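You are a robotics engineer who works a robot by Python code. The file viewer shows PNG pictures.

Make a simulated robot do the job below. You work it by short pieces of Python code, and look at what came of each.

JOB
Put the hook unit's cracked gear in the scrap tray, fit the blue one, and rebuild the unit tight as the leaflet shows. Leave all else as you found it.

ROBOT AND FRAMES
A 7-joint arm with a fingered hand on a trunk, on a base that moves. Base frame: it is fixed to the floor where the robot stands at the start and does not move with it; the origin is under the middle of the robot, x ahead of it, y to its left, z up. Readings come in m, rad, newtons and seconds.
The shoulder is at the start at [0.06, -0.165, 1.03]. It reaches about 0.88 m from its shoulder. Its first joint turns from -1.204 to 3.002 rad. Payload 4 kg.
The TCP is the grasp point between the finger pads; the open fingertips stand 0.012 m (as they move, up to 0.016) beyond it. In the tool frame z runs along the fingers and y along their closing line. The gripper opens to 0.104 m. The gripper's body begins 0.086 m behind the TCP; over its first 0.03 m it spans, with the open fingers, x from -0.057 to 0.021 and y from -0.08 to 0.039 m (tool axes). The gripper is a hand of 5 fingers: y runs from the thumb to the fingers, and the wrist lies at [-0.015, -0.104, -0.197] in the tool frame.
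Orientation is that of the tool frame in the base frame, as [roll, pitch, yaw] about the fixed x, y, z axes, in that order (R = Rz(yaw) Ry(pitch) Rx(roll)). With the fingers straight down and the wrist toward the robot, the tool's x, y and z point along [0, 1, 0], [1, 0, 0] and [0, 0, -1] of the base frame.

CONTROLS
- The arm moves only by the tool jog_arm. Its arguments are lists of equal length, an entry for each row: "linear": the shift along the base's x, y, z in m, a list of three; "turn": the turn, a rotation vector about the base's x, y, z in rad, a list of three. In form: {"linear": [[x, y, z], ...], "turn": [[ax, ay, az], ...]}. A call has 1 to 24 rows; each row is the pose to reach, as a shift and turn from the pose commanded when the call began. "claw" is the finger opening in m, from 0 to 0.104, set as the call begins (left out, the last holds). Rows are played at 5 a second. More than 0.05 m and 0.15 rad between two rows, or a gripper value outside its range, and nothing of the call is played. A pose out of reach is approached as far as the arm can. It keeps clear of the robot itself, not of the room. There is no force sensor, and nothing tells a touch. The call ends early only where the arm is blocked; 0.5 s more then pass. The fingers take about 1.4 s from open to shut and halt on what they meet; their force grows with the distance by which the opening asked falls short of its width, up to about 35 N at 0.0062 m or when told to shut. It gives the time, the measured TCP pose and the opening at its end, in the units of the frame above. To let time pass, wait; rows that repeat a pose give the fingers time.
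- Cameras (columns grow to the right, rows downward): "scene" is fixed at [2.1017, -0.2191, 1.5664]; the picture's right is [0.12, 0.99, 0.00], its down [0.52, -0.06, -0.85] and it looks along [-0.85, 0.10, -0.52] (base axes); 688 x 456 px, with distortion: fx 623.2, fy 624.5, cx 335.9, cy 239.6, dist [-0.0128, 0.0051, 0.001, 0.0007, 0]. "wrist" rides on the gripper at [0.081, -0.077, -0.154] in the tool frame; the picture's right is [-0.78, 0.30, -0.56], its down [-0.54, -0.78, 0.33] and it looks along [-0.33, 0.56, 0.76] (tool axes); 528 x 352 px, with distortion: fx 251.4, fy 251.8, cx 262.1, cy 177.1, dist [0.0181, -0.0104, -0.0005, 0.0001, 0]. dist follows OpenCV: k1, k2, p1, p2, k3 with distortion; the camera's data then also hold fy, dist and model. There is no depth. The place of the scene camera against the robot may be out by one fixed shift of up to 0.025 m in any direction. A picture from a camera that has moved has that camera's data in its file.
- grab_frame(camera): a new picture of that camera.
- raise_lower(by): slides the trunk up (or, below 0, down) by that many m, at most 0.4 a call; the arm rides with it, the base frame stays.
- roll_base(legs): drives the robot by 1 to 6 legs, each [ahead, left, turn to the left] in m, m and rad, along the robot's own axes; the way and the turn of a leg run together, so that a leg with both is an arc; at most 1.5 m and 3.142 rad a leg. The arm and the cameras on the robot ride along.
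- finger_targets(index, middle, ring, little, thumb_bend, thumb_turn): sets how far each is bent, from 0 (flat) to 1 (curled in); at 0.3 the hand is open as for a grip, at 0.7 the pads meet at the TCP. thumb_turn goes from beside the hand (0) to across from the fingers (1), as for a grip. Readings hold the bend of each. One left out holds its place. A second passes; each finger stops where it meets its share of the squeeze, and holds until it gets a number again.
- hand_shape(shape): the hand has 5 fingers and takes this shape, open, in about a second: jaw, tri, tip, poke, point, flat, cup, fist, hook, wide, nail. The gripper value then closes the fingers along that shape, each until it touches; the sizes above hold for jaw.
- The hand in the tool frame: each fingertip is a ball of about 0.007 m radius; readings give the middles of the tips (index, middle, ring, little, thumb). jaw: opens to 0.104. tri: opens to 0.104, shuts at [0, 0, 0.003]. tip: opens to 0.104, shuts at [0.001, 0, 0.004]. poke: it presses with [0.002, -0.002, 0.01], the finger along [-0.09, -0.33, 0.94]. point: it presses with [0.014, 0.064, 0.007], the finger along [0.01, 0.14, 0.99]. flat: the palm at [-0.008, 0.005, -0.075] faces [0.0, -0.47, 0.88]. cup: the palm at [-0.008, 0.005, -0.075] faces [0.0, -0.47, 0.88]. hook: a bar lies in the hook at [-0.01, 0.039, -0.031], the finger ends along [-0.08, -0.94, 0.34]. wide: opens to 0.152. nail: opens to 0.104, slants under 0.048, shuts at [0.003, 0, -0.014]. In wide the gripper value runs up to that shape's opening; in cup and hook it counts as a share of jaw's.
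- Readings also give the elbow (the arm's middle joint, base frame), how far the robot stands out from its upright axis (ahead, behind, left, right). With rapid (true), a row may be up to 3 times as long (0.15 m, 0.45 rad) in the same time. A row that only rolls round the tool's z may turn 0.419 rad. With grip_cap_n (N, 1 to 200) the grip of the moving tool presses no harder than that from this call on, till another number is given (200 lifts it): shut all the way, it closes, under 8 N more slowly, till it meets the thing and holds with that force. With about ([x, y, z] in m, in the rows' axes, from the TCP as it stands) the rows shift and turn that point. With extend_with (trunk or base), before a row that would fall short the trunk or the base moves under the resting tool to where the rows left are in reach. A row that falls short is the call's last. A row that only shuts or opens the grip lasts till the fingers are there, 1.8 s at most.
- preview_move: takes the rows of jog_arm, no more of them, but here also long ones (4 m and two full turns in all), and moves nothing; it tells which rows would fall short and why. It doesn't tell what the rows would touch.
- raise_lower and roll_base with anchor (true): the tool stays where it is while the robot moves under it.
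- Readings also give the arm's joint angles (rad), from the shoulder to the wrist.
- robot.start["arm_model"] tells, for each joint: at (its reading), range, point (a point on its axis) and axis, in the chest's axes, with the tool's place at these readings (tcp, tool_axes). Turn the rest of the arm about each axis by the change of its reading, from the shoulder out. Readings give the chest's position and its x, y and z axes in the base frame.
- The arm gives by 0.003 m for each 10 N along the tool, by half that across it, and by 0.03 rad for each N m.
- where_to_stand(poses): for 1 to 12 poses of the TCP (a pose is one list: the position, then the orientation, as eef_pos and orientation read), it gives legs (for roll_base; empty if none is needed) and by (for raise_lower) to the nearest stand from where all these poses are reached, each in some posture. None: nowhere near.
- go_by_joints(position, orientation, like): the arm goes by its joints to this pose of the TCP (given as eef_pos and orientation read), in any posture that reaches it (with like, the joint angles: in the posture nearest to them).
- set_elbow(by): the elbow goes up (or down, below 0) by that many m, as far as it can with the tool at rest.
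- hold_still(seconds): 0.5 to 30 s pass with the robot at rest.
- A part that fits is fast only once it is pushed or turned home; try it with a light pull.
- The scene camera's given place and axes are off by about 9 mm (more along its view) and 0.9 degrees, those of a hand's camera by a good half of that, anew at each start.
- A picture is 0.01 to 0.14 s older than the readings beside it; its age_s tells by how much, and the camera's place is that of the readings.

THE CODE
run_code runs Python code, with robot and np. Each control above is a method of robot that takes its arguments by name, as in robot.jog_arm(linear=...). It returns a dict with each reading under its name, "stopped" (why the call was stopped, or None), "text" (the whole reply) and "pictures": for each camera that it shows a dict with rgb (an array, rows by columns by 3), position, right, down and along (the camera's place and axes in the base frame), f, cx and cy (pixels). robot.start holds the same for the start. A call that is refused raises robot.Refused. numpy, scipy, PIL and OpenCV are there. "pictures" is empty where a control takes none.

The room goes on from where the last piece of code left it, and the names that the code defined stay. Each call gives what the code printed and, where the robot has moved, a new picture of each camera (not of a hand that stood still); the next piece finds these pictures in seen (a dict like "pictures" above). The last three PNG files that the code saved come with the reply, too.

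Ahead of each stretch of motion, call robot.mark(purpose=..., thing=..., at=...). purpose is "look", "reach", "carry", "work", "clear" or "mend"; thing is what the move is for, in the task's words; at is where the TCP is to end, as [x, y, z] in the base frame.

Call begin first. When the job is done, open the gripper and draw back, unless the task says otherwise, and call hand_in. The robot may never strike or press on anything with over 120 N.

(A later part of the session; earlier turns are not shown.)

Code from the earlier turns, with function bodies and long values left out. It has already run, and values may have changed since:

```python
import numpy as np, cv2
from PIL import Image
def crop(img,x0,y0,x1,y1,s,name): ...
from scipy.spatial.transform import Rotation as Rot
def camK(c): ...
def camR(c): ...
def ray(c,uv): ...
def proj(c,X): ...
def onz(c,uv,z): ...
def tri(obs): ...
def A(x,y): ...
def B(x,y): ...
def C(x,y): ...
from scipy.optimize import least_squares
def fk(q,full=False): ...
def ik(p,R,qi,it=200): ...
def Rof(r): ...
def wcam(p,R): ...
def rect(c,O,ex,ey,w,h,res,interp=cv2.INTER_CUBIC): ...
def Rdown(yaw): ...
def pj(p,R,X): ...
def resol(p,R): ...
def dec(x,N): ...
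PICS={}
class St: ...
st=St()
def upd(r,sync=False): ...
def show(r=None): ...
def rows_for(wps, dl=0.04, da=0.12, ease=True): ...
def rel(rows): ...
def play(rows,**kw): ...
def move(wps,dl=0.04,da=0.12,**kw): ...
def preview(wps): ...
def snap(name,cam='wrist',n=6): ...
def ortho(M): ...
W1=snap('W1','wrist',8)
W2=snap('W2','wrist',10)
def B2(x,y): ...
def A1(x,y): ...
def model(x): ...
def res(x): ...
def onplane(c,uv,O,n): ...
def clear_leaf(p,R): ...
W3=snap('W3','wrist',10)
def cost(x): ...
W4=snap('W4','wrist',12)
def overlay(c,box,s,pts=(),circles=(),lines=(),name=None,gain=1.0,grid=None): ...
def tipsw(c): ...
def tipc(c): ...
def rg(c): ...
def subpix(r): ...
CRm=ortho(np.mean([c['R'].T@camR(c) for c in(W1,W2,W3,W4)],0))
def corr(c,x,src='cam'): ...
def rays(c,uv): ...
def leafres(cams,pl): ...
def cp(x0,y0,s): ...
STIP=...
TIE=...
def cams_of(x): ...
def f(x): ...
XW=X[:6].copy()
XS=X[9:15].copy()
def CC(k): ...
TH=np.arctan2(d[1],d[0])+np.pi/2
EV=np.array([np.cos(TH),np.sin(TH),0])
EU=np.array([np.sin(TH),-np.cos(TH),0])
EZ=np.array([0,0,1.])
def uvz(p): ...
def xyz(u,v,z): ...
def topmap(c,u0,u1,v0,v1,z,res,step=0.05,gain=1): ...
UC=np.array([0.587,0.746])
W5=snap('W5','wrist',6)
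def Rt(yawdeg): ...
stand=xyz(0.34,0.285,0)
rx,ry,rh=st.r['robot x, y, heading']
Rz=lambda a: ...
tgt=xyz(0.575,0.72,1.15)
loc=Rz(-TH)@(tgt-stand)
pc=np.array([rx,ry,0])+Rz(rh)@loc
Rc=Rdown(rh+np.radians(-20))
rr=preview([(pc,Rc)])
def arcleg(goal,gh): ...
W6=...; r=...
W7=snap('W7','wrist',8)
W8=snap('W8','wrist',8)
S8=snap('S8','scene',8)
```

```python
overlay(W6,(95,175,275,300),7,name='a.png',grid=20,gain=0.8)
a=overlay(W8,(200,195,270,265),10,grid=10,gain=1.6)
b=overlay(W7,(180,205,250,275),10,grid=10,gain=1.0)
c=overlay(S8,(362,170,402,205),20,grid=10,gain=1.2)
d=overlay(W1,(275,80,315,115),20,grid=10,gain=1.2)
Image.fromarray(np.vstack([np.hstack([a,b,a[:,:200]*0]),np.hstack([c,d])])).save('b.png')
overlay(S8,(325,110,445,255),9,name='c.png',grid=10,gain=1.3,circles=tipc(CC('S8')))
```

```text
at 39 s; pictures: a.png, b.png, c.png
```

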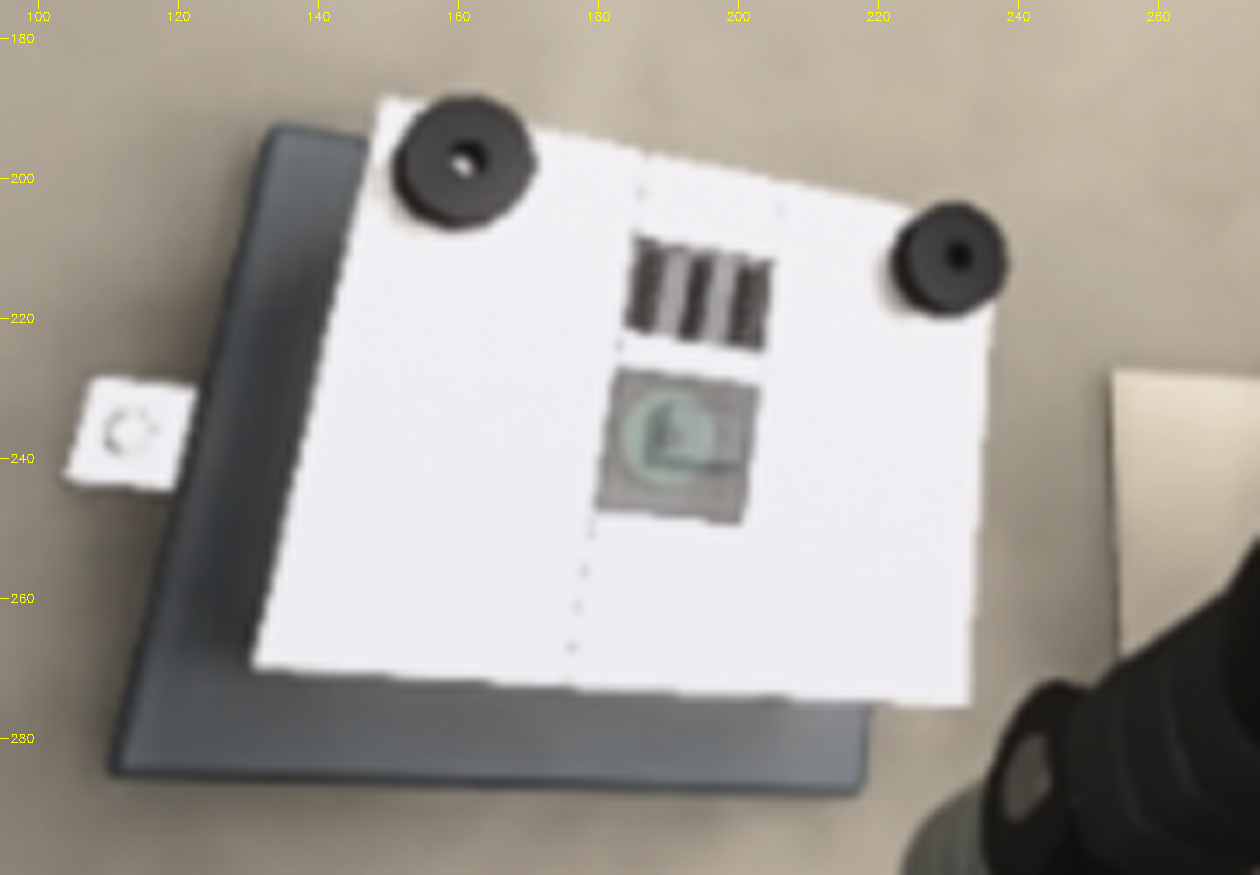

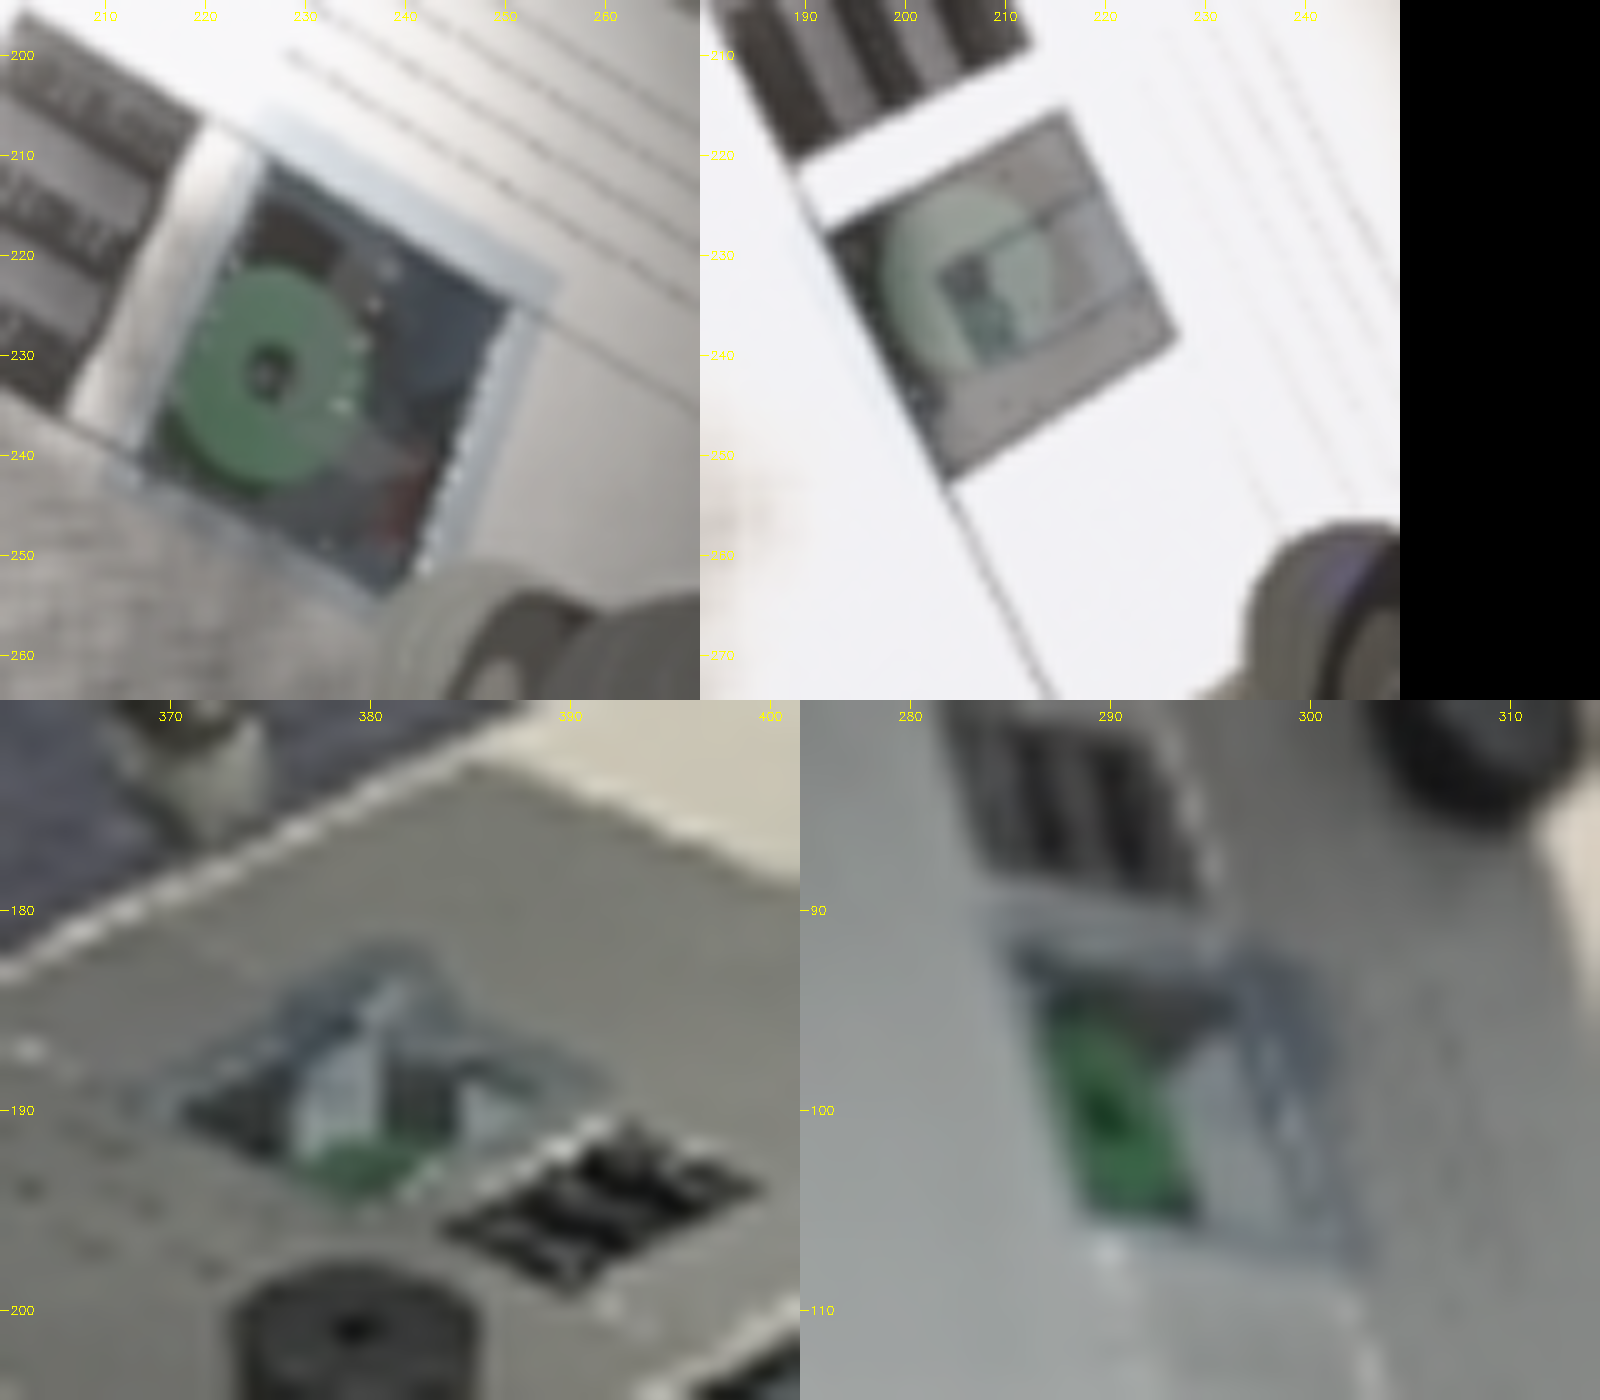

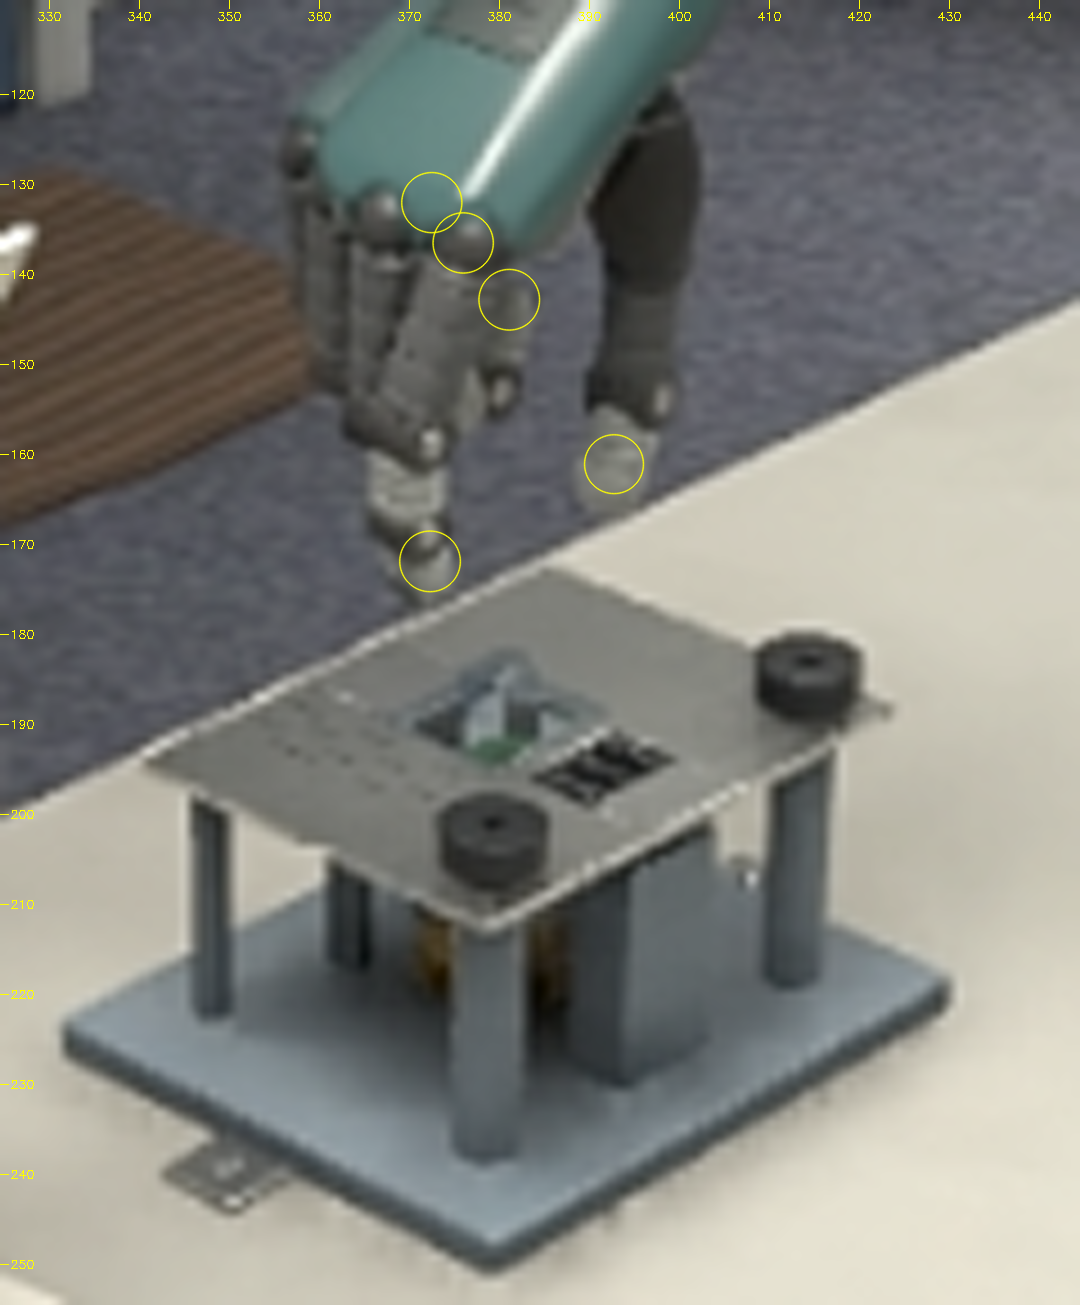

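```python
g6=cp(95,175,7);g7=cp(80,120,5);g8=cp(80,100,5);gs=cp(325,110,9)
def add(k,f,d):
    for n,uv in d.items():
        TIE.setdefault(n,[]);TIE[n]=[o for o in TIE[n] if o[0]!=k]+[(k,f(*uv))]
for n in('nutL','nutR','cFL','cNL','cNR'): TIE[n]=[o for o in TIE[n] if o[0]!='S1']
add('W6',g6,dict(nutL=(467,160),nutR=(957,257),cFL=(380,96),cNL=(251,668),cNR=(971,707),sFL=(634,235),sFR=(774,259),sNL=(626,329),sNR=(765,351),wFL=(616,367),wFR=(761,386),wNL=(596,511),wNR=(742,524),tF=(91,377),tN=(65,483),lb=(1113,371)))
add('W7',g7,dict(nutL=(317,464),nutR=(775,270),cNL=(444,1000),cNR=(972,604),sFL=(505,421),sFR=(626,369),sNL=(550,506),sNR=(666,447),wFL=(562,540),wFR=(683,478),wNL=(623,668),wNR=(740,594),tF=(64,803),tN=(111,898),lb=(860,258)))
add('W8',g8,dict(nutL=(396,839),nutR=(702,273),cFL=(221,919),cFR=(649,206),cNL=(843,1176),cNR=(1045,483),sFL=(531,627),sFR=(612,479),sNL=(634,684),sNR=(703,533),wFL=(667,705),wFR=(735,553),wNR=(856,626),tF=(297,1202),tN=(408,1240),lb=(680,141)))
add('S8',gs,dict(nutL=(808,661),nutR=(492,823),cFL=(893,708),cFR=(487,925),cNL=(548,568),cNR=(143,762)))
add('S1',C,dict(lb=(692,523)));add('W2',B2,dict(lb=(26,314)))
STIP+=[(tipsw(S8)[0],gs(428,573)),(tipsw(S8)[4],gs(612,480))]
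WTIP=[('W8',0,g8(957,452)),('W8',4,g8(835,810)),('W7',0,g7(963,327)),('W7',4,g7(828,745))]
def BA(src='cam',sp=0.0004,sr=0.0008,wt=3.0,verbose=True):
    keys=sorted({k for ob in TIE.values() for k,_ in ob if k[0]=='W'}|{'W2','W3','W4'});names=list(TIE);nk=len(keys)
    def cams_of(x):
        cs={}
        for i,k in enumerate(keys): cs[k]=corr(PICS[k],x[:6]+x[15+6*i:21+6*i],src)
        s=corr(PICS['S1'],x[9:15])
        for k in PICS:
            if k[0]=='S': cs[k]=s
        return cs
    by={}
    for j,n in enumerate(names):
        for k,uv in TIE[n]: by.setdefault(k,[]).append((j,uv))
    def f(x):
        cs=cams_of(x);Pt=x[15+6*nk:].reshape(-1,3)
        out=[leafres(cs,x[6:9])/0.4,x[:3]/0.004,x[3:6]/0.008,x[9:12]/0.015,x[12:15]/0.012,(x[15:15+6*nk].reshape(-1,6)/np.r_[[sp]*3,[sr]*3]).ravel()]
        out.append((proj(cs['S1'],[a for a,b in STIP])-np.array([b for a,b in STIP])).ravel()/1.5)
        out+=[(proj(corr(PICS[k],x[:6],src),tipsw(PICS[k])[i])[0]-uv)/wt for k,i,uv in WTIP]
        for k,l in by.items(): out.append((proj(cs[k],Pt[[j for j,_ in l]])-np.array([uv for _,uv in l])).ravel()/(0.35 if k not in('W1','S1') else 0.7))
        return np.concatenate(out)
    x0=np.r_[XW,0,0,0,XS,np.zeros(6*nk),np.concatenate([tri([(CC(k),uv) for k,uv in TIE[n]])[0] for n in names])]
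    o=least_squares(f,x0,loss='soft_l1',x_scale=0.01,max_nfev=30);x=o.x;cs=cams_of(x)
    cov=np.linalg.inv(o.jac.T@o.jac)
    print(src,'cost',o.cost,'XW',x[:6],'sd',np.sqrt(np.diag(cov))[:6],'XS',x[9:15])
    Pt=dict(zip(names,x[15+6*nk:].reshape(-1,3)))
    if verbose:
        for i,k in enumerate(keys): print(k,x[15+6*i:21+6*i]*1000)
        for n in names: print(n,uvz(Pt[n]),[(k,*np.round(proj(cs[k],Pt[n])[0]-uv,1).tolist()) for k,uv in TIE[n]])
    print([np.round(proj(corr(PICS[k],x[:6],src),tipsw(PICS[k])[i])[0]-uv,1) for k,i,uv in WTIP])
    return x,Pt
xe,_=BA('eef',verbose=False)
x,PT=BA('cam')
for c in (W1,W2,W3,W4,W5,W6,W7,W8): print(c['R'].T@(c['position']-c['tcp']),Rot.from_matrix(c['R'].T@camR(c)@CRm.T).as_rotvec())
```

```text
eef cost 39.21545533376122 XW [-0.0022  0.002  -0.0074  0.0013  0.0035 -0.0019] sd [0.0008 0.0009 0.0008 0.0021 0.0017 0.0019] XS [ 0.0084  0.0074 -0.0209 -0.0203 -0.0163  0.0052]
[array([ 0.7, -1.3]), array([2.5, 0.7]), array([ 0.1, -1.2]), array([-0.1, -0.9])]
cam cost 39.25338334187956 XW [-0.0026  0.0037 -0.0071  0.002   0.0031 -0.0026] sd [0.0008 0.0009 0.0008 0.0021 0.0017 0.0019] XS [ 0.008   0.0109 -0.0183 -0.0178 -0.0166  0.0064]
W1 [ 0.1492  0.0302  0.0209 -0.2083  0.2004  0.1978]
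W2 [ 0.0015  0.0295 -0.3264 -0.1051 -0.1239  0.4627]
W3 [ 0.4107  0.0627  0.2142  0.784   0.2151 -0.6308]
W4 [-0.5557  0.0713 -0.0919 -0.626  -0.1947 -0.0873]
W6 [ 0.071  -0.063   0.1205  0.192   0.1345 -0.0819]
W7 [-0.4088  0.2406 -0.1184 -0.0878 -0.3014  0.0091]
W8 [ 0.0843 -0.1693  0.0691  0.031   0.0823  0.0405]
nutL [0.5309 0.7913 0.9467] [('W1', 0.6, 0.2), ('W6', 0.1, -0.2), ('W7', -0.2, 0.1), ('W8', 0.1, -0.0), ('S8', 0.1, 0.2)]
nutR [0.6434 0.7915 0.9476] [('W1', 0.4, 0.1), ('W6', 0.5, -0.3), ('W7', 0.3, 0.1), ('W8', -0.2, 0.3), ('S8', 0.1, 0.0)]
cFL [0.5142 0.8053 0.9333] [('W1', -0.4, -0.3), ('W6', 0.0, 0.1), ('W8', 0.1, -0.0), ('S8', 0.2, -0.0)]
cNL [0.5142 0.6935 0.9326] [('W1', 0.2, -0.5), ('W6', 0.1, 0.3), ('W7', 0.0, -0.0), ('W8', -0.2, 0.0), ('S8', -0.0, -0.1)]
cNR [0.6599 0.694  0.9336] [('W1', 0.6, 0.5), ('W6', -0.6, -0.2), ('W7', -0.1, 0.1), ('W8', 0.0, -0.4), ('S8', -0.3, -0.2)]
bFL [0.5035 0.8199 0.8594] [('S1', 0.0, -0.0), ('W1', 0.0, 0.0)]
gear [0.9122 0.9647 0.865 ] [('S1', 0.3, 0.0), ('W1', 0.4, 0.3)]
lTL [0.7505 0.7558 1.1149] [('S1', -0.3, -0.2), ('W1', -0.2, -0.1)]
lTR [1.1685 0.7923 1.1143] [('S1', -0.0, 0.2), ('W1', -0.3, 0.3), ('W2', 0.1, 0.1), ('W3', -0.1, -0.1)]
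tabR [0.6846 0.7454 0.8546] [('S1', -0.6, 0.3), ('W2', -0.0, -0.0)]
table1 [1.2379 0.5771 0.8451] [('S1', -0.4, -0.2), ('W3', -1.8, -0.3), ('W4', 0.3, 0.2)]
sFL [0.5713 0.7859 0.9343] [('W6', 0.6, 0.1), ('W7', -0.3, 0.0), ('W8', 0.0, 0.0)]
sFR [0.6022 0.7858 0.9353] [('W6', -0.1, 0.2), ('W7', 0.1, -0.3), ('W8', -0.0, 0.1)]
sNL [0.5713 0.7652 0.9349] [('W6', -0.1, -0.1), ('W7', -0.4, 0.2), ('W8', 0.2, -0.4)]
sNR [0.6028 0.7652 0.9343] [('W6', -0.2, -0.1), ('W7', 0.3, 0.0), ('W8', -0.1, -0.0)]
wFL [0.5711 0.7574 0.9332] [('W6', 0.1, -0.2), ('W7', -0.2, 0.4), ('W8', 0.1, -0.2)]
wFR [0.6032 0.7574 0.9336] [('W6', -0.2, 0.1), ('W7', -0.1, -0.0), ('W8', 0.1, -0.1)]
wNL [0.5715 0.7274 0.9321] [('W6', -0.2, 0.0), ('W7', 0.1, -0.1)]
wNR [0.6028 0.7277 0.934 ] [('W6', 0.1, -0.0), ('W7', 0.1, 0.0), ('W8', -0.1, 0.1)]
tF [0.4807 0.7569 0.8501] [('W6', 0.2, 0.3), ('W7', 0.1, -0.1), ('W8', -0.1, 0.2)]
tN [0.4809 0.7341 0.8513] [('W6', 0.0, 0.0), ('W7', 0.1, -0.0), ('W8', -0.1, 0.1)]
lb [0.7461 0.7972 0.8516] [('W6', -0.1, -0.1), ('W7', -0.1, -0.3), ('W8', 0.4, 0.0), ('S1', 0.7, 0.2), ('W2', -0.0, 0.1)]
cFR [0.6601 0.8051 0.9334] [('W8', -0.0, 0.0), ('S8', -0.1, -0.0)]
[array([ 0.2, -3.1]), array([ 1.8, -1.1]), array([-0.6, -2.2]), array([-0.9, -2.3])]
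[ 0.0817 -0.0796 -0.156 ] [-0.0001 -0.0008 -0.0009]
[ 0.0829 -0.0768 -0.1561] [ 0.0011 -0.0007 -0.001 ]
[ 0.0823 -0.0775 -0.157 ] [0.0002 0.0009 0.0011]
[ 0.0817 -0.0777 -0.156 ] [-0.0012  0.0006  0.0008]
[ 0.0815 -0.0787 -0.1552] [-0.0022  0.0009  0.0008]
[ 0.0823 -0.0789 -0.156 ] [-0.0011  0.0014  0.0033]
[ 0.0821 -0.0775 -0.1575] [-0.0001 -0.0009  0.0002]
[ 0.0811 -0.0772 -0.1563] [0.0002 0.0016 0.0021]
at 39 s; pictures: none, as the robot has not moved
```

```python
XW=x[:6].copy();XS=x[9:15].copy();ZT=0.850
f7=cp(180,205,10);f8=cp(200,195,10)
print('bobbin',uvz(tri([(CC('W6'),g6(668,437)),(CC('W8'),f8(270,372)),(CC('W7'),f7(265,283))])[0]))
for uv in((240,268),(285,370)): print('knob base',uvz(onz(CC('W7'),f7(*uv),0.936)))
for z in(0.944,0.948,0.952):
  print(z,[uvz(onz(CC('W7'),f7(*uv),z)) for uv in((285,245),(400,190),(450,280),(330,350))],[uvz(onz(CC('W8'),f8(*uv),z)) for uv in((388,268),(343,405))])
for uv in((262,103),(563,275),(95,462)): print('lid',uvz(onz(CC('W8'),f8(*uv),0.936)))
def ring(c,u,v,z,r,n=48): a=np.linspace(0,2*np.pi,n+1);return proj(c,[xyz(u+r*np.cos(t),v+r*np.sin(t),z) for t in a])
def boxl(c,u0,u1,v0,v1,z0,z1):
    L=[proj(c,[xyz(u,v,z) for u,v in((u0,v0),(u1,v0),(u1,v1),(u0,v1),(u0,v0))]) for z in(z0,z1)]
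    return L+[np.array([L[0][i],L[1][i]]) for i in range(4)]
def enh(c,box,s,lines=(),lo=None,hi=None):
    x0,y0,x1,y1=box;c2=dict(c);im=c['rgb'].astype('f4');sub=im[y0:y1,x0:x1]
    lo=np.percentile(sub,1) if lo is None else lo;hi=np.percentile(sub,99) if hi is None else hi
    c2['rgb']=np.clip((im-lo)/(hi-lo)*255,0,255).astype('u1');return overlay(c2,box,s,lines=lines)
def around(c,P_,h):
    uv=proj(c,P_)[0];H,W=c['rgb'].shape[:2];x0=int(np.clip(round(uv[0])-h,0,W-2*h));y0=int(np.clip(round(uv[1])-h,0,H-2*h));return (x0,y0,x0+2*h,y0+2*h)
ims=[];ims2=[]
for k,h,s_,lo,hi in(('W6',16,12,70,190),('W7',24,8,70,190),('W8',24,8,30,120),('S8',16,12,60,160)):
    c=CC(k);bx=around(c,xyz(0.587,0.7425,0.94),h)
    ims.append(enh(c,bx,s_,lo=lo,hi=hi));ims2.append(enh(c,bx,s_,boxl(c,0.579,0.595,0.7365,0.7485,0.936,0.948),lo,hi))
Image.fromarray(np.vstack([np.hstack(ims),np.hstack(ims2)])).save('a.png')
ims=[]
for k,h,s_ in(('W7',24,8),('W8',24,8),('S8',12,16),('W1',12,16)):
    c=CC(k);ims.append(np.vstack([enh(c,around(c,xyz(u,0.7914,0.942),h),s_,[ring(c,u,0.7914,z,0.0127) for z in(0.9335,0.947)],0,160) for u in(0.5309,0.6434)]))
Image.fromarray(np.hstack(ims)).save('b.png')
```

```text
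bobbin [0.5872 0.7453 0.9247]
knob base [0.5805 0.7482 0.936 ]
knob base [0.5799 0.7362 0.936 ]
0.944 [array([0.5827, 0.7484, 0.944 ]), array([0.5975, 0.7475, 0.944 ]), array([0.598 , 0.7362, 0.944 ]), array([0.5819, 0.7363, 0.944 ])] [array([0.5944, 0.7458, 0.944 ]), array([0.5807, 0.7449, 0.944 ])]
0.948 [array([0.5808, 0.7485, 0.948 ]), array([0.5955, 0.7477, 0.948 ]), array([0.596 , 0.7365, 0.948 ]), array([0.5801, 0.7367, 0.948 ])] [array([0.5926, 0.7474, 0.948 ]), array([0.5792, 0.7466, 0.948 ])]
0.952 [array([0.579 , 0.7487, 0.952 ]), array([0.5934, 0.7479, 0.952 ]), array([0.5939, 0.7369, 0.952 ]), array([0.5783, 0.737 , 0.952 ])] [array([0.5908, 0.7491, 0.952 ]), array([0.5776, 0.7482, 0.952 ])]
lid [0.6061 0.7612 0.936 ]
lid [0.6071 0.7244 0.936 ]
lid [0.568  0.7616 0.936 ]
at 39 s; pictures: a.png, b.png
```

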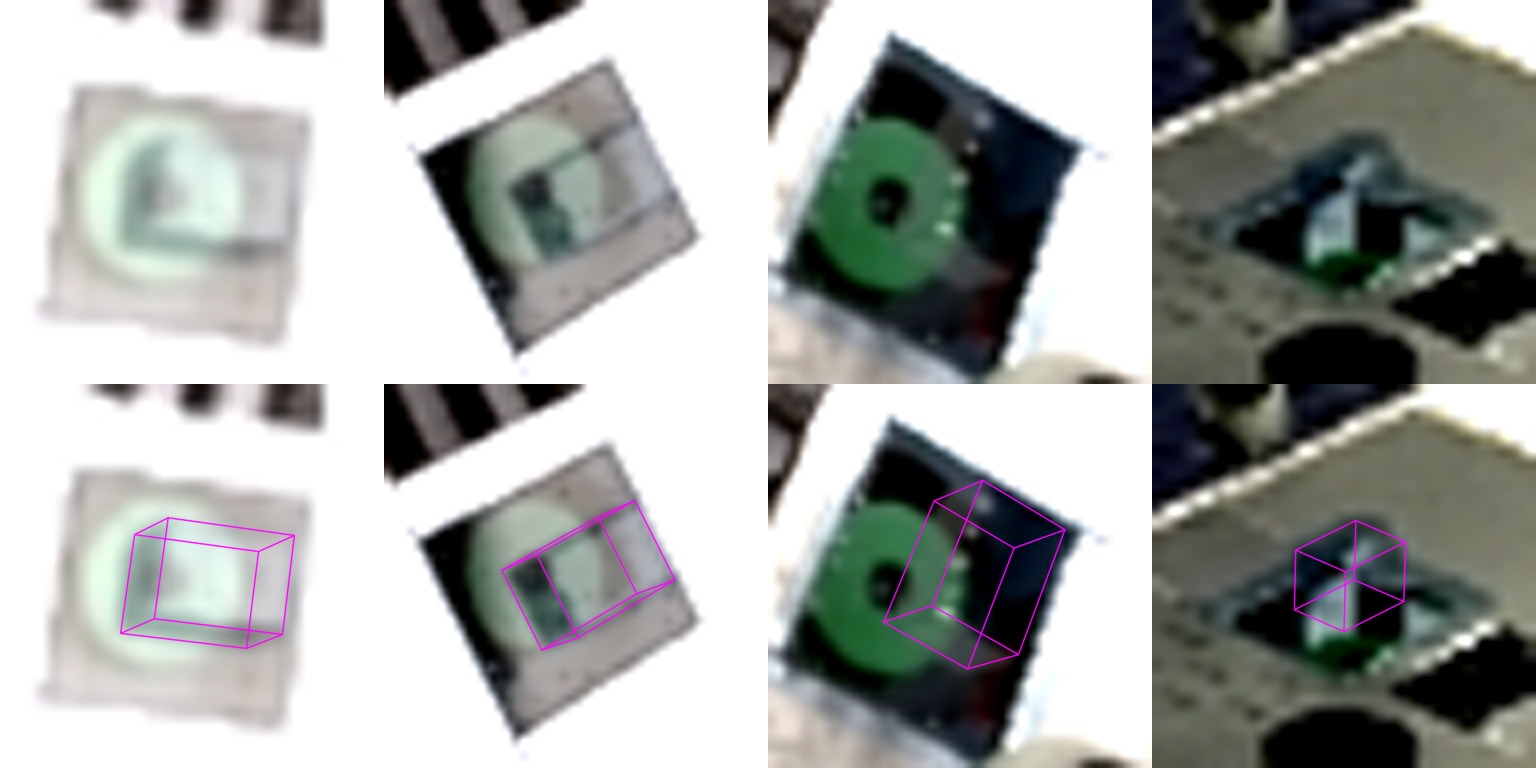

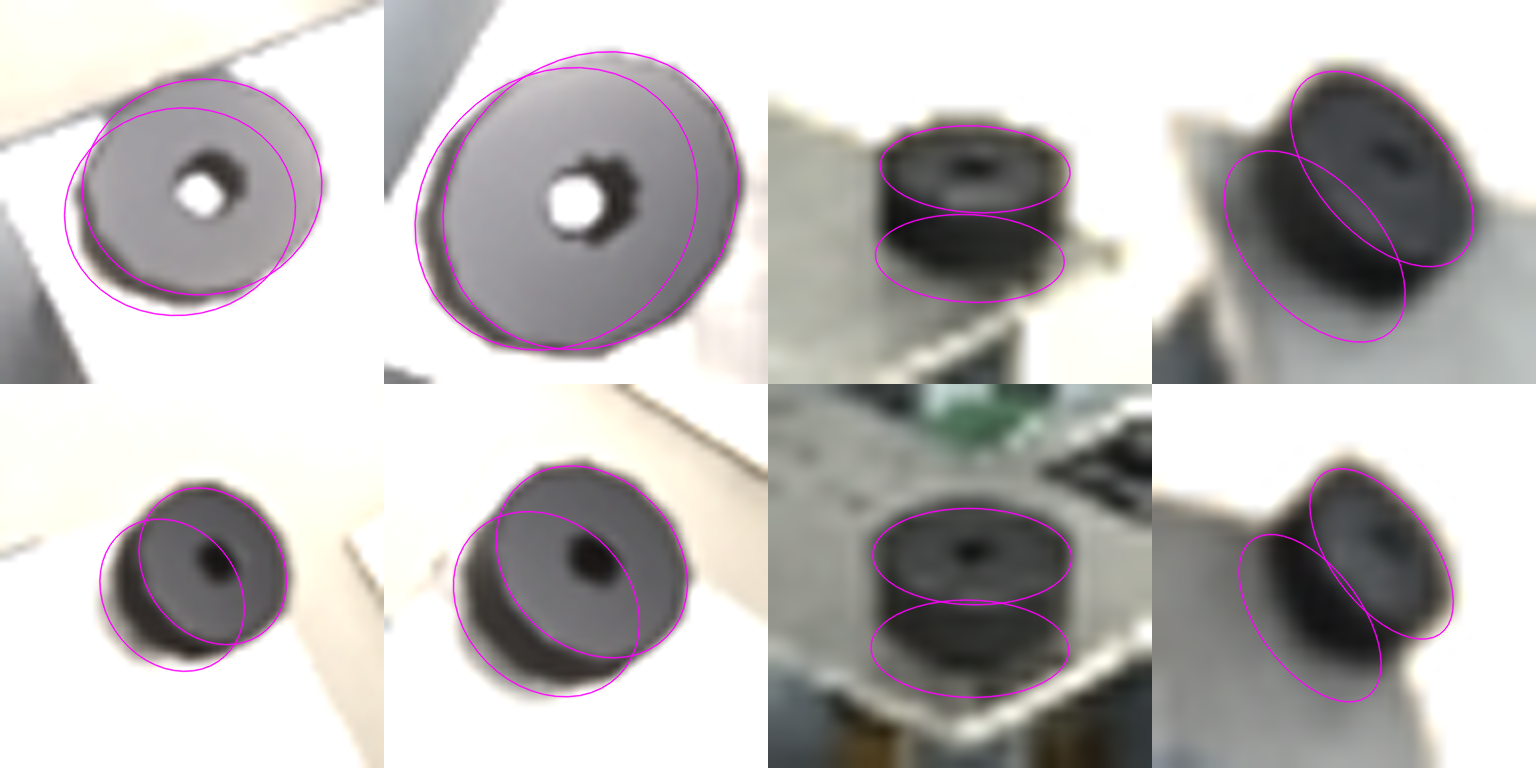

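```python
CPm=np.mean([c['R'].T@(c['position']-c['tcp']) for k,c in PICS.items() if k[0]=='W'],0);CRm=ortho(np.mean([c['R'].T@camR(c) for k,c in PICS.items() if k[0]=='W'],0))
cnt=[8]
def look(n=6,scene=False):
    cnt[0]+=1;k='W%d'%cnt[0];c=snap(k,'wrist',n);c['cmd']=(st.p.copy(),st.R.copy());c['gap']=st.r['finger_gap']
    Rc=camR(c)@CRm.T;pc=c['position']-Rc@CPm;c['tcpc']=pc
    print(k,'cmd',uvz(st.p),'eef-cmd',np.round(uvz(c['tcp']-st.p)*1e3,1),'cam-cmd',np.round(uvz(pc-st.p)*1e3,1),'rot',np.round(uvz(Rot.from_matrix(Rc@st.R.T).as_rotvec())*1e3),'gap',c['gap'],'tips',c['tips'][0],c['tips'][4])
    if scene: snap('S%d'%cnt[0],'scene',n)
    return CC(k)
def grip(claw,cap=None,n=1):
    kw={} if cap is None else dict(grip_cap_n=cap)
    r=play([(st.p.copy(),st.R.copy())]*n,claw=claw,**kw);print('gap',r['finger_gap'],'bend',r['bend'],r['stopped']);return r
def mark(p,t,at): robot.mark(purpose=p,thing=t,at=[round(float(x),4) for x in at])
REC={}
pl=xyz(0.587,0.7425,0.9475)
mark('reach','clear lid',pl)
move([(xyz(0.587,0.7425,0.965),Rt(-90)),(pl,Rt(-90))],dl=0.015,claw=0.032)
c=look(scene=True)
a=overlay(c,(190,165,310,285),7,lines=boxl(c,0.579,0.595,0.7365,0.7485,0.936,0.947),gain=1.4)
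s=CC('S%d'%cnt[0]);b=overlay(s,(350,145,410,205),14,gain=1.3)
Image.fromarray(np.hstack([a,b])).save('a.png')
```

```text
t 40.0 stop None pos [0.9478, -0.0008, 0.9493] err mm [ 1.3 -0.1  1.8] rot err [0.004 0.002 0.003] gap 0.0315 q [1.518, 0.85, -1.937, 1.965, -2.021, 1.808, -0.398] elbow [0.924, -0.2204, 1.2647] chest [0.4403, -0.0868, 1.2836]
W9 cmd [0.587  0.7425 0.9475] eef-cmd [0.9 1.  1.8] cam-cmd [-0.5 -0.4  1.8] rot [1. 4. 0.] gap 0.0315 tips [0.0004, 0.0185, 0.0036] [0.0004, -0.0216, 0.0019]
at 40 s; pictures: scene, wrist, a.png
```

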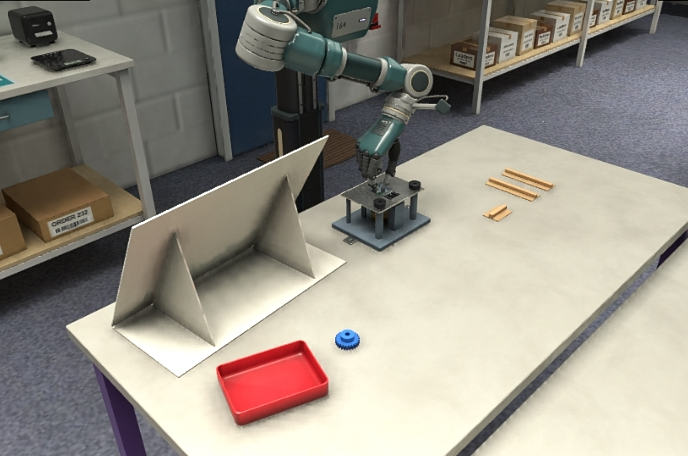

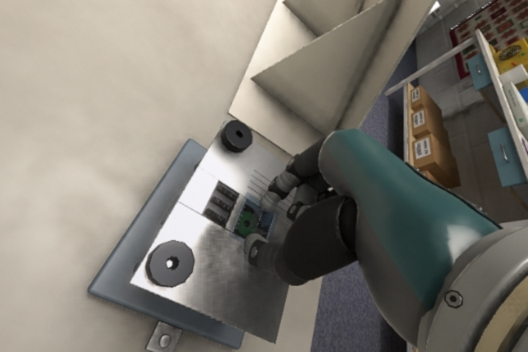

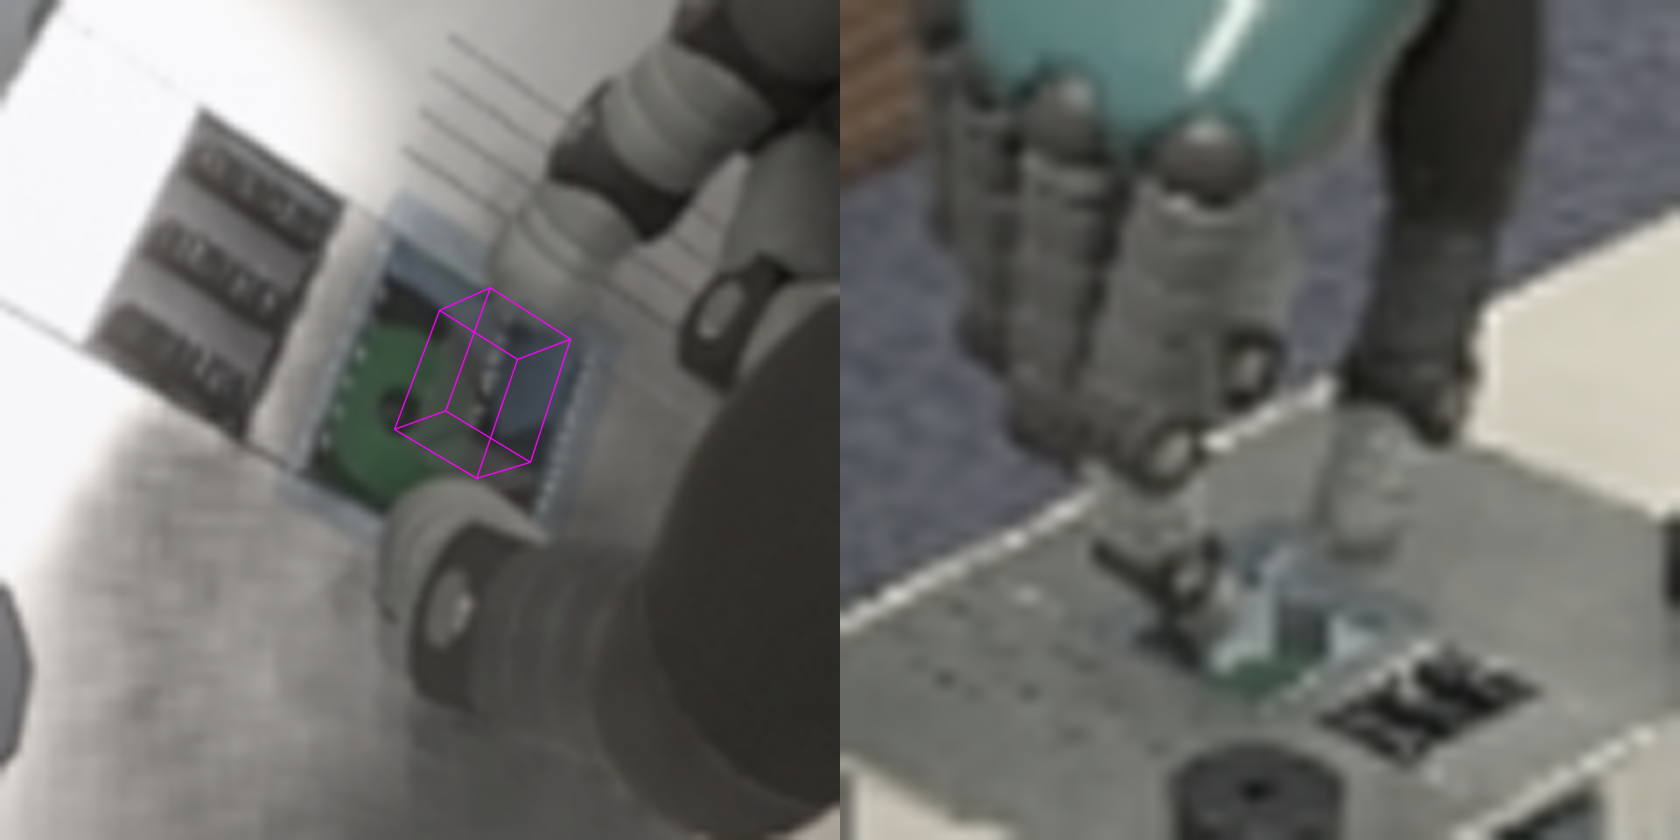

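```python
pl=xyz(0.587,0.7425,0.9455)
move([(pl,Rt(-90))])
grip(0.0,12)
c=look();REC['lid']=dict(p=st.p.copy(),R=st.R.copy(),pic=cnt[0],gap=st.r['finger_gap'])
a=overlay(c,(190,165,310,285),7,lines=boxl(c,0.579,0.595,0.7365,0.7485,0.936,0.947),gain=1.4)
if 0.009<st.r['finger_gap']<0.02:
    mark('carry','clear lid',xyz(0.28,0.64,0.866))
    move([(pl+0.012*EZ,st.R)],dl=0.005);move([(pl+0.035*EZ,st.R)],dl=0.015)
    c=look(scene=True)
    b=overlay(c,(190,165,310,285),7,gain=1.4)
    s=CC('S%d'%cnt[0]);overlay(s,(350,135,410,205),14,gain=1.3,name='b.png')
    a=np.hstack([a,b])
Image.fromarray(a).save('a.png')
```

```text
t 40.7 stop None pos [0.9488, -0.0004, 0.9483] err mm [2.3 0.3 2.8] rot err [0.002 0.    0.002] gap 0.0306 q [1.517, 0.85, -1.939, 1.96, -2.025, 1.806, -0.396] elbow [0.9237, -0.2208, 1.264] chest [0.4399, -0.0868, 1.2836]
gap 0.0276 bend [0.6, 0.94, 0.96, 0.97, 0.6, 1.0] None
W10 cmd [0.587  0.7425 0.9455] eef-cmd [1.1 1.8 2.9] cam-cmd [ 1.3 -1.   1.3] rot [ 0. -3. -0.] gap 0.0276 tips [-0.0001, 0.0186, 0.0042] [0.0001, -0.0186, 0.0017]
at 41 s; pictures: scene, wrist, a.png
```

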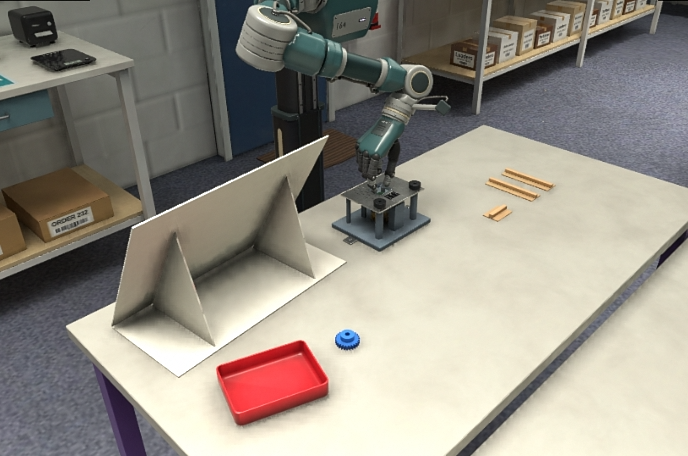

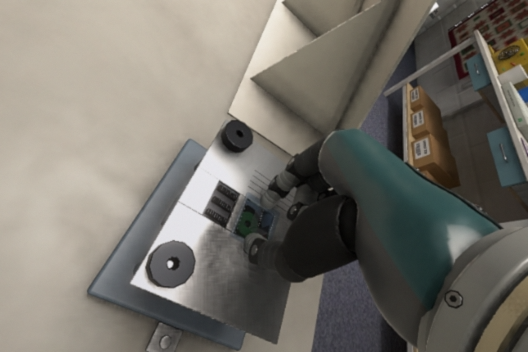

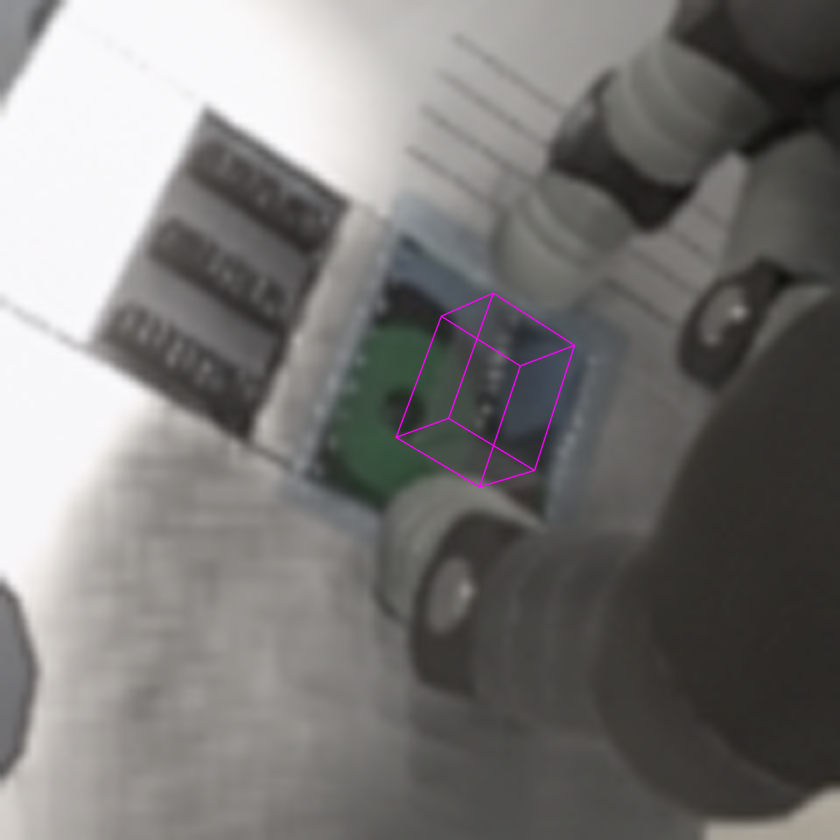

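```python
mark('mend','clear lid',xyz(0.587,0.7425,0.9485))
pl=xyz(0.587,0.7425,0.9485)
move([(pl,Rt(-90))])
r=upd(robot.hold_still(seconds=0.8));print(r['finger_gap'],r['bend'])
c=look(scene=True)
a=overlay(c,(190,165,310,285),7,lines=boxl(c,0.579,0.595,0.7365,0.7485,0.936,0.947),gain=1.4)
s=CC('S%d'%cnt[0]);b=overlay(s,(350,145,410,205),14,gain=1.3)
Image.fromarray(np.hstack([a,b])).save('a.png')
```

```text
t 42.1 stop None pos [0.9485, -0.0017, 0.9476] err mm [ 2.  -1.  -0.9] rot err [-0.    -0.     0.002] gap 0.0233 q [1.518, 0.85, -1.937, 1.967, -2.023, 1.812, -0.393] elbow [0.9237, -0.2208, 1.264] chest [0.442, -0.0868, 1.2833]
0.0231 [0.6, 1.0, 1.0, 1.0, 0.62, 1.0]
W11 cmd [0.587  0.7425 0.9485] eef-cmd [ 1.8  1.  -0.9] cam-cmd [ 1.4 -1.6 -1.1] rot [-0. -3.  0.] gap 0.0231 tips [0.0019, 0.019, 0.004] [0.0011, -0.0179, 0.0022]
at 43 s; pictures: scene, wrist, a.png
```

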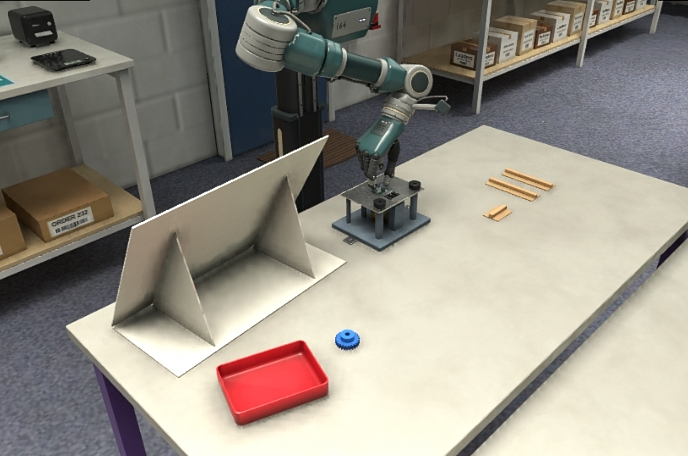

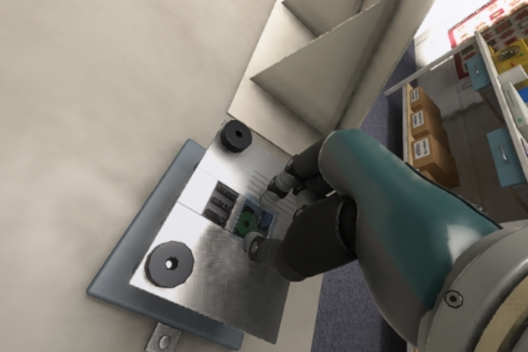

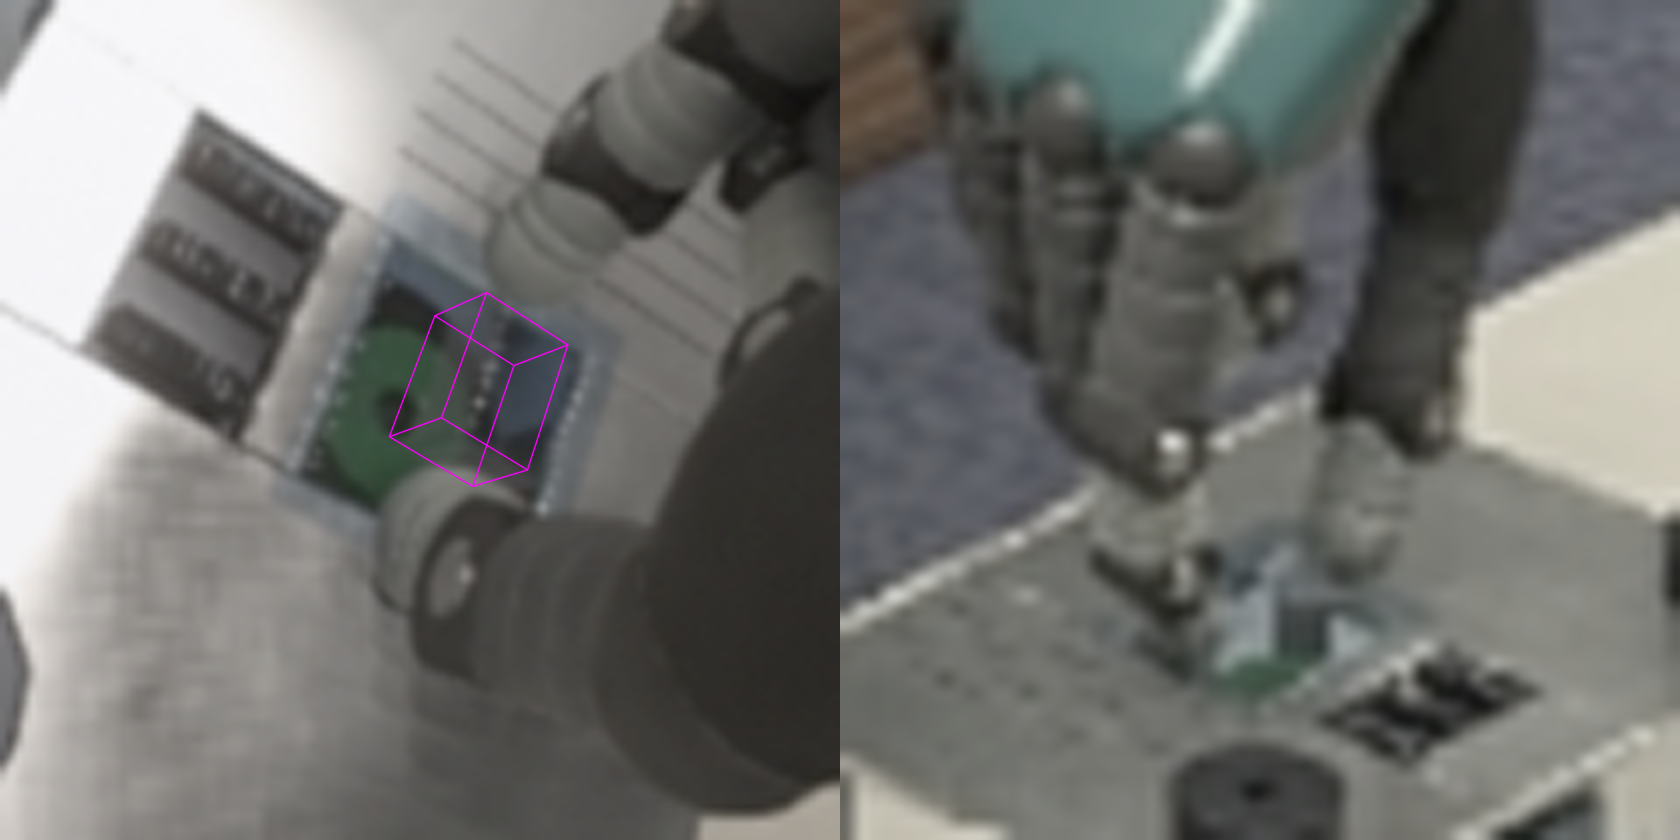

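```python
def gray(c): return cv2.cvtColor(c['rgb'],cv2.COLOR_RGB2GRAY).astype('f4')
def patch(c,Xp,h,res):
    c2=dict(c);c2['rgb']=np.log(gray(c)+12) if 'lg' not in c else c['lg']
    return rect(c2,Xp-h*EU+h*EV,EU,-EV,2*h+res*1.01,2*h+res*1.01,res)
REG={}
def register(k,feats,verbose=True,sr=0.004):
    # feats: list of (3D point, reference picture name); returns camera with fitted pose
    c=CC(k);c['lg']=np.log(gray(c)+12);obs=[]
    res=0.0004
    for Xp,kr in feats:
        uv=proj(c,Xp)[0]
        if not(10<uv[0]<518 and 10<uv[1]<342): continue
        ref=REG.get(kr) or CC(kr)
        a=patch(ref,Xp,0.006,res);b=patch(c,Xp,0.006+sr,res)
        s=subpix(cv2.matchTemplate(b,a,cv2.TM_CCOEFF_NORMED))
        if s and s[2]>0.8: obs.append((Xp,proj(c,Xp+(s[0]*res-sr)*EU-(s[1]*res-sr)*EV)[0]))
    Xs=np.array([o[0] for o in obs]);U=np.array([o[1] for o in obs])
    f=lambda x:np.r_[(proj(corr(c,x),Xs)-U).ravel()/0.3,x[:3]/0.0015,x[3:]/0.002]
    o=least_squares(f,np.zeros(6),loss='soft_l1',x_scale=0.001);c2=corr(c,o.x);REG[k]=c2
    # tool pose from the fitted camera
    Mn=camR(c2)@Rot.from_rotvec(XW[3:]).as_matrix().T;pos=c2['position']-Mn@XW[:3];Rr=Mn@CRm.T;c2['tcpr']=pos-Rr@CPm;c2['Rr']=Rr
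    if verbose: print(k,'n',len(obs),'rms',round(float(np.sqrt(np.mean(o.fun[:-6]**2))*.3),2),'tcp',uvz(c2['tcpr']),'-cmd',np.round(uvz(c2['tcpr']-c['cmd'][0])*1e3,1) if 'cmd' in c else '')
    return c2
FC=[(PT[n],'W8') for n in('sFL','sFR','sNL','cFL','cNL','tF','tN','lb','nutL','nutR')]
register('W8',[(PT[n],'W7') for n in('sFL','sFR','sNL','cNL','tF','tN','lb','nutL','nutR')]);del REG['W8']
for k in('W9','W10','W11'): register(k,FC)
c=REG['W11']
overlay(c,(225,180,295,260),12,lines=boxl(c,0.568,0.6065,0.724,0.7612,0.9335,0.936),gain=1.6,name='a.png')
```

```text
W8 n 5 rms 0.2 tcp [0.5879 0.7452 0.9907] -cmd 
W9 n 8 rms 1.02 tcp [0.5876 0.7433 0.9487] -cmd [0.6 0.8 1.2]
W10 n 7 rms 0.19 tcp [0.5881 0.7433 0.9473] -cmd [1.1 0.8 1.8]
W11 n 7 rms 0.18 tcp [0.5883 0.7428 0.9479] -cmd [ 1.3  0.3 -0.6]
at 43 s; pictures: a.png
```

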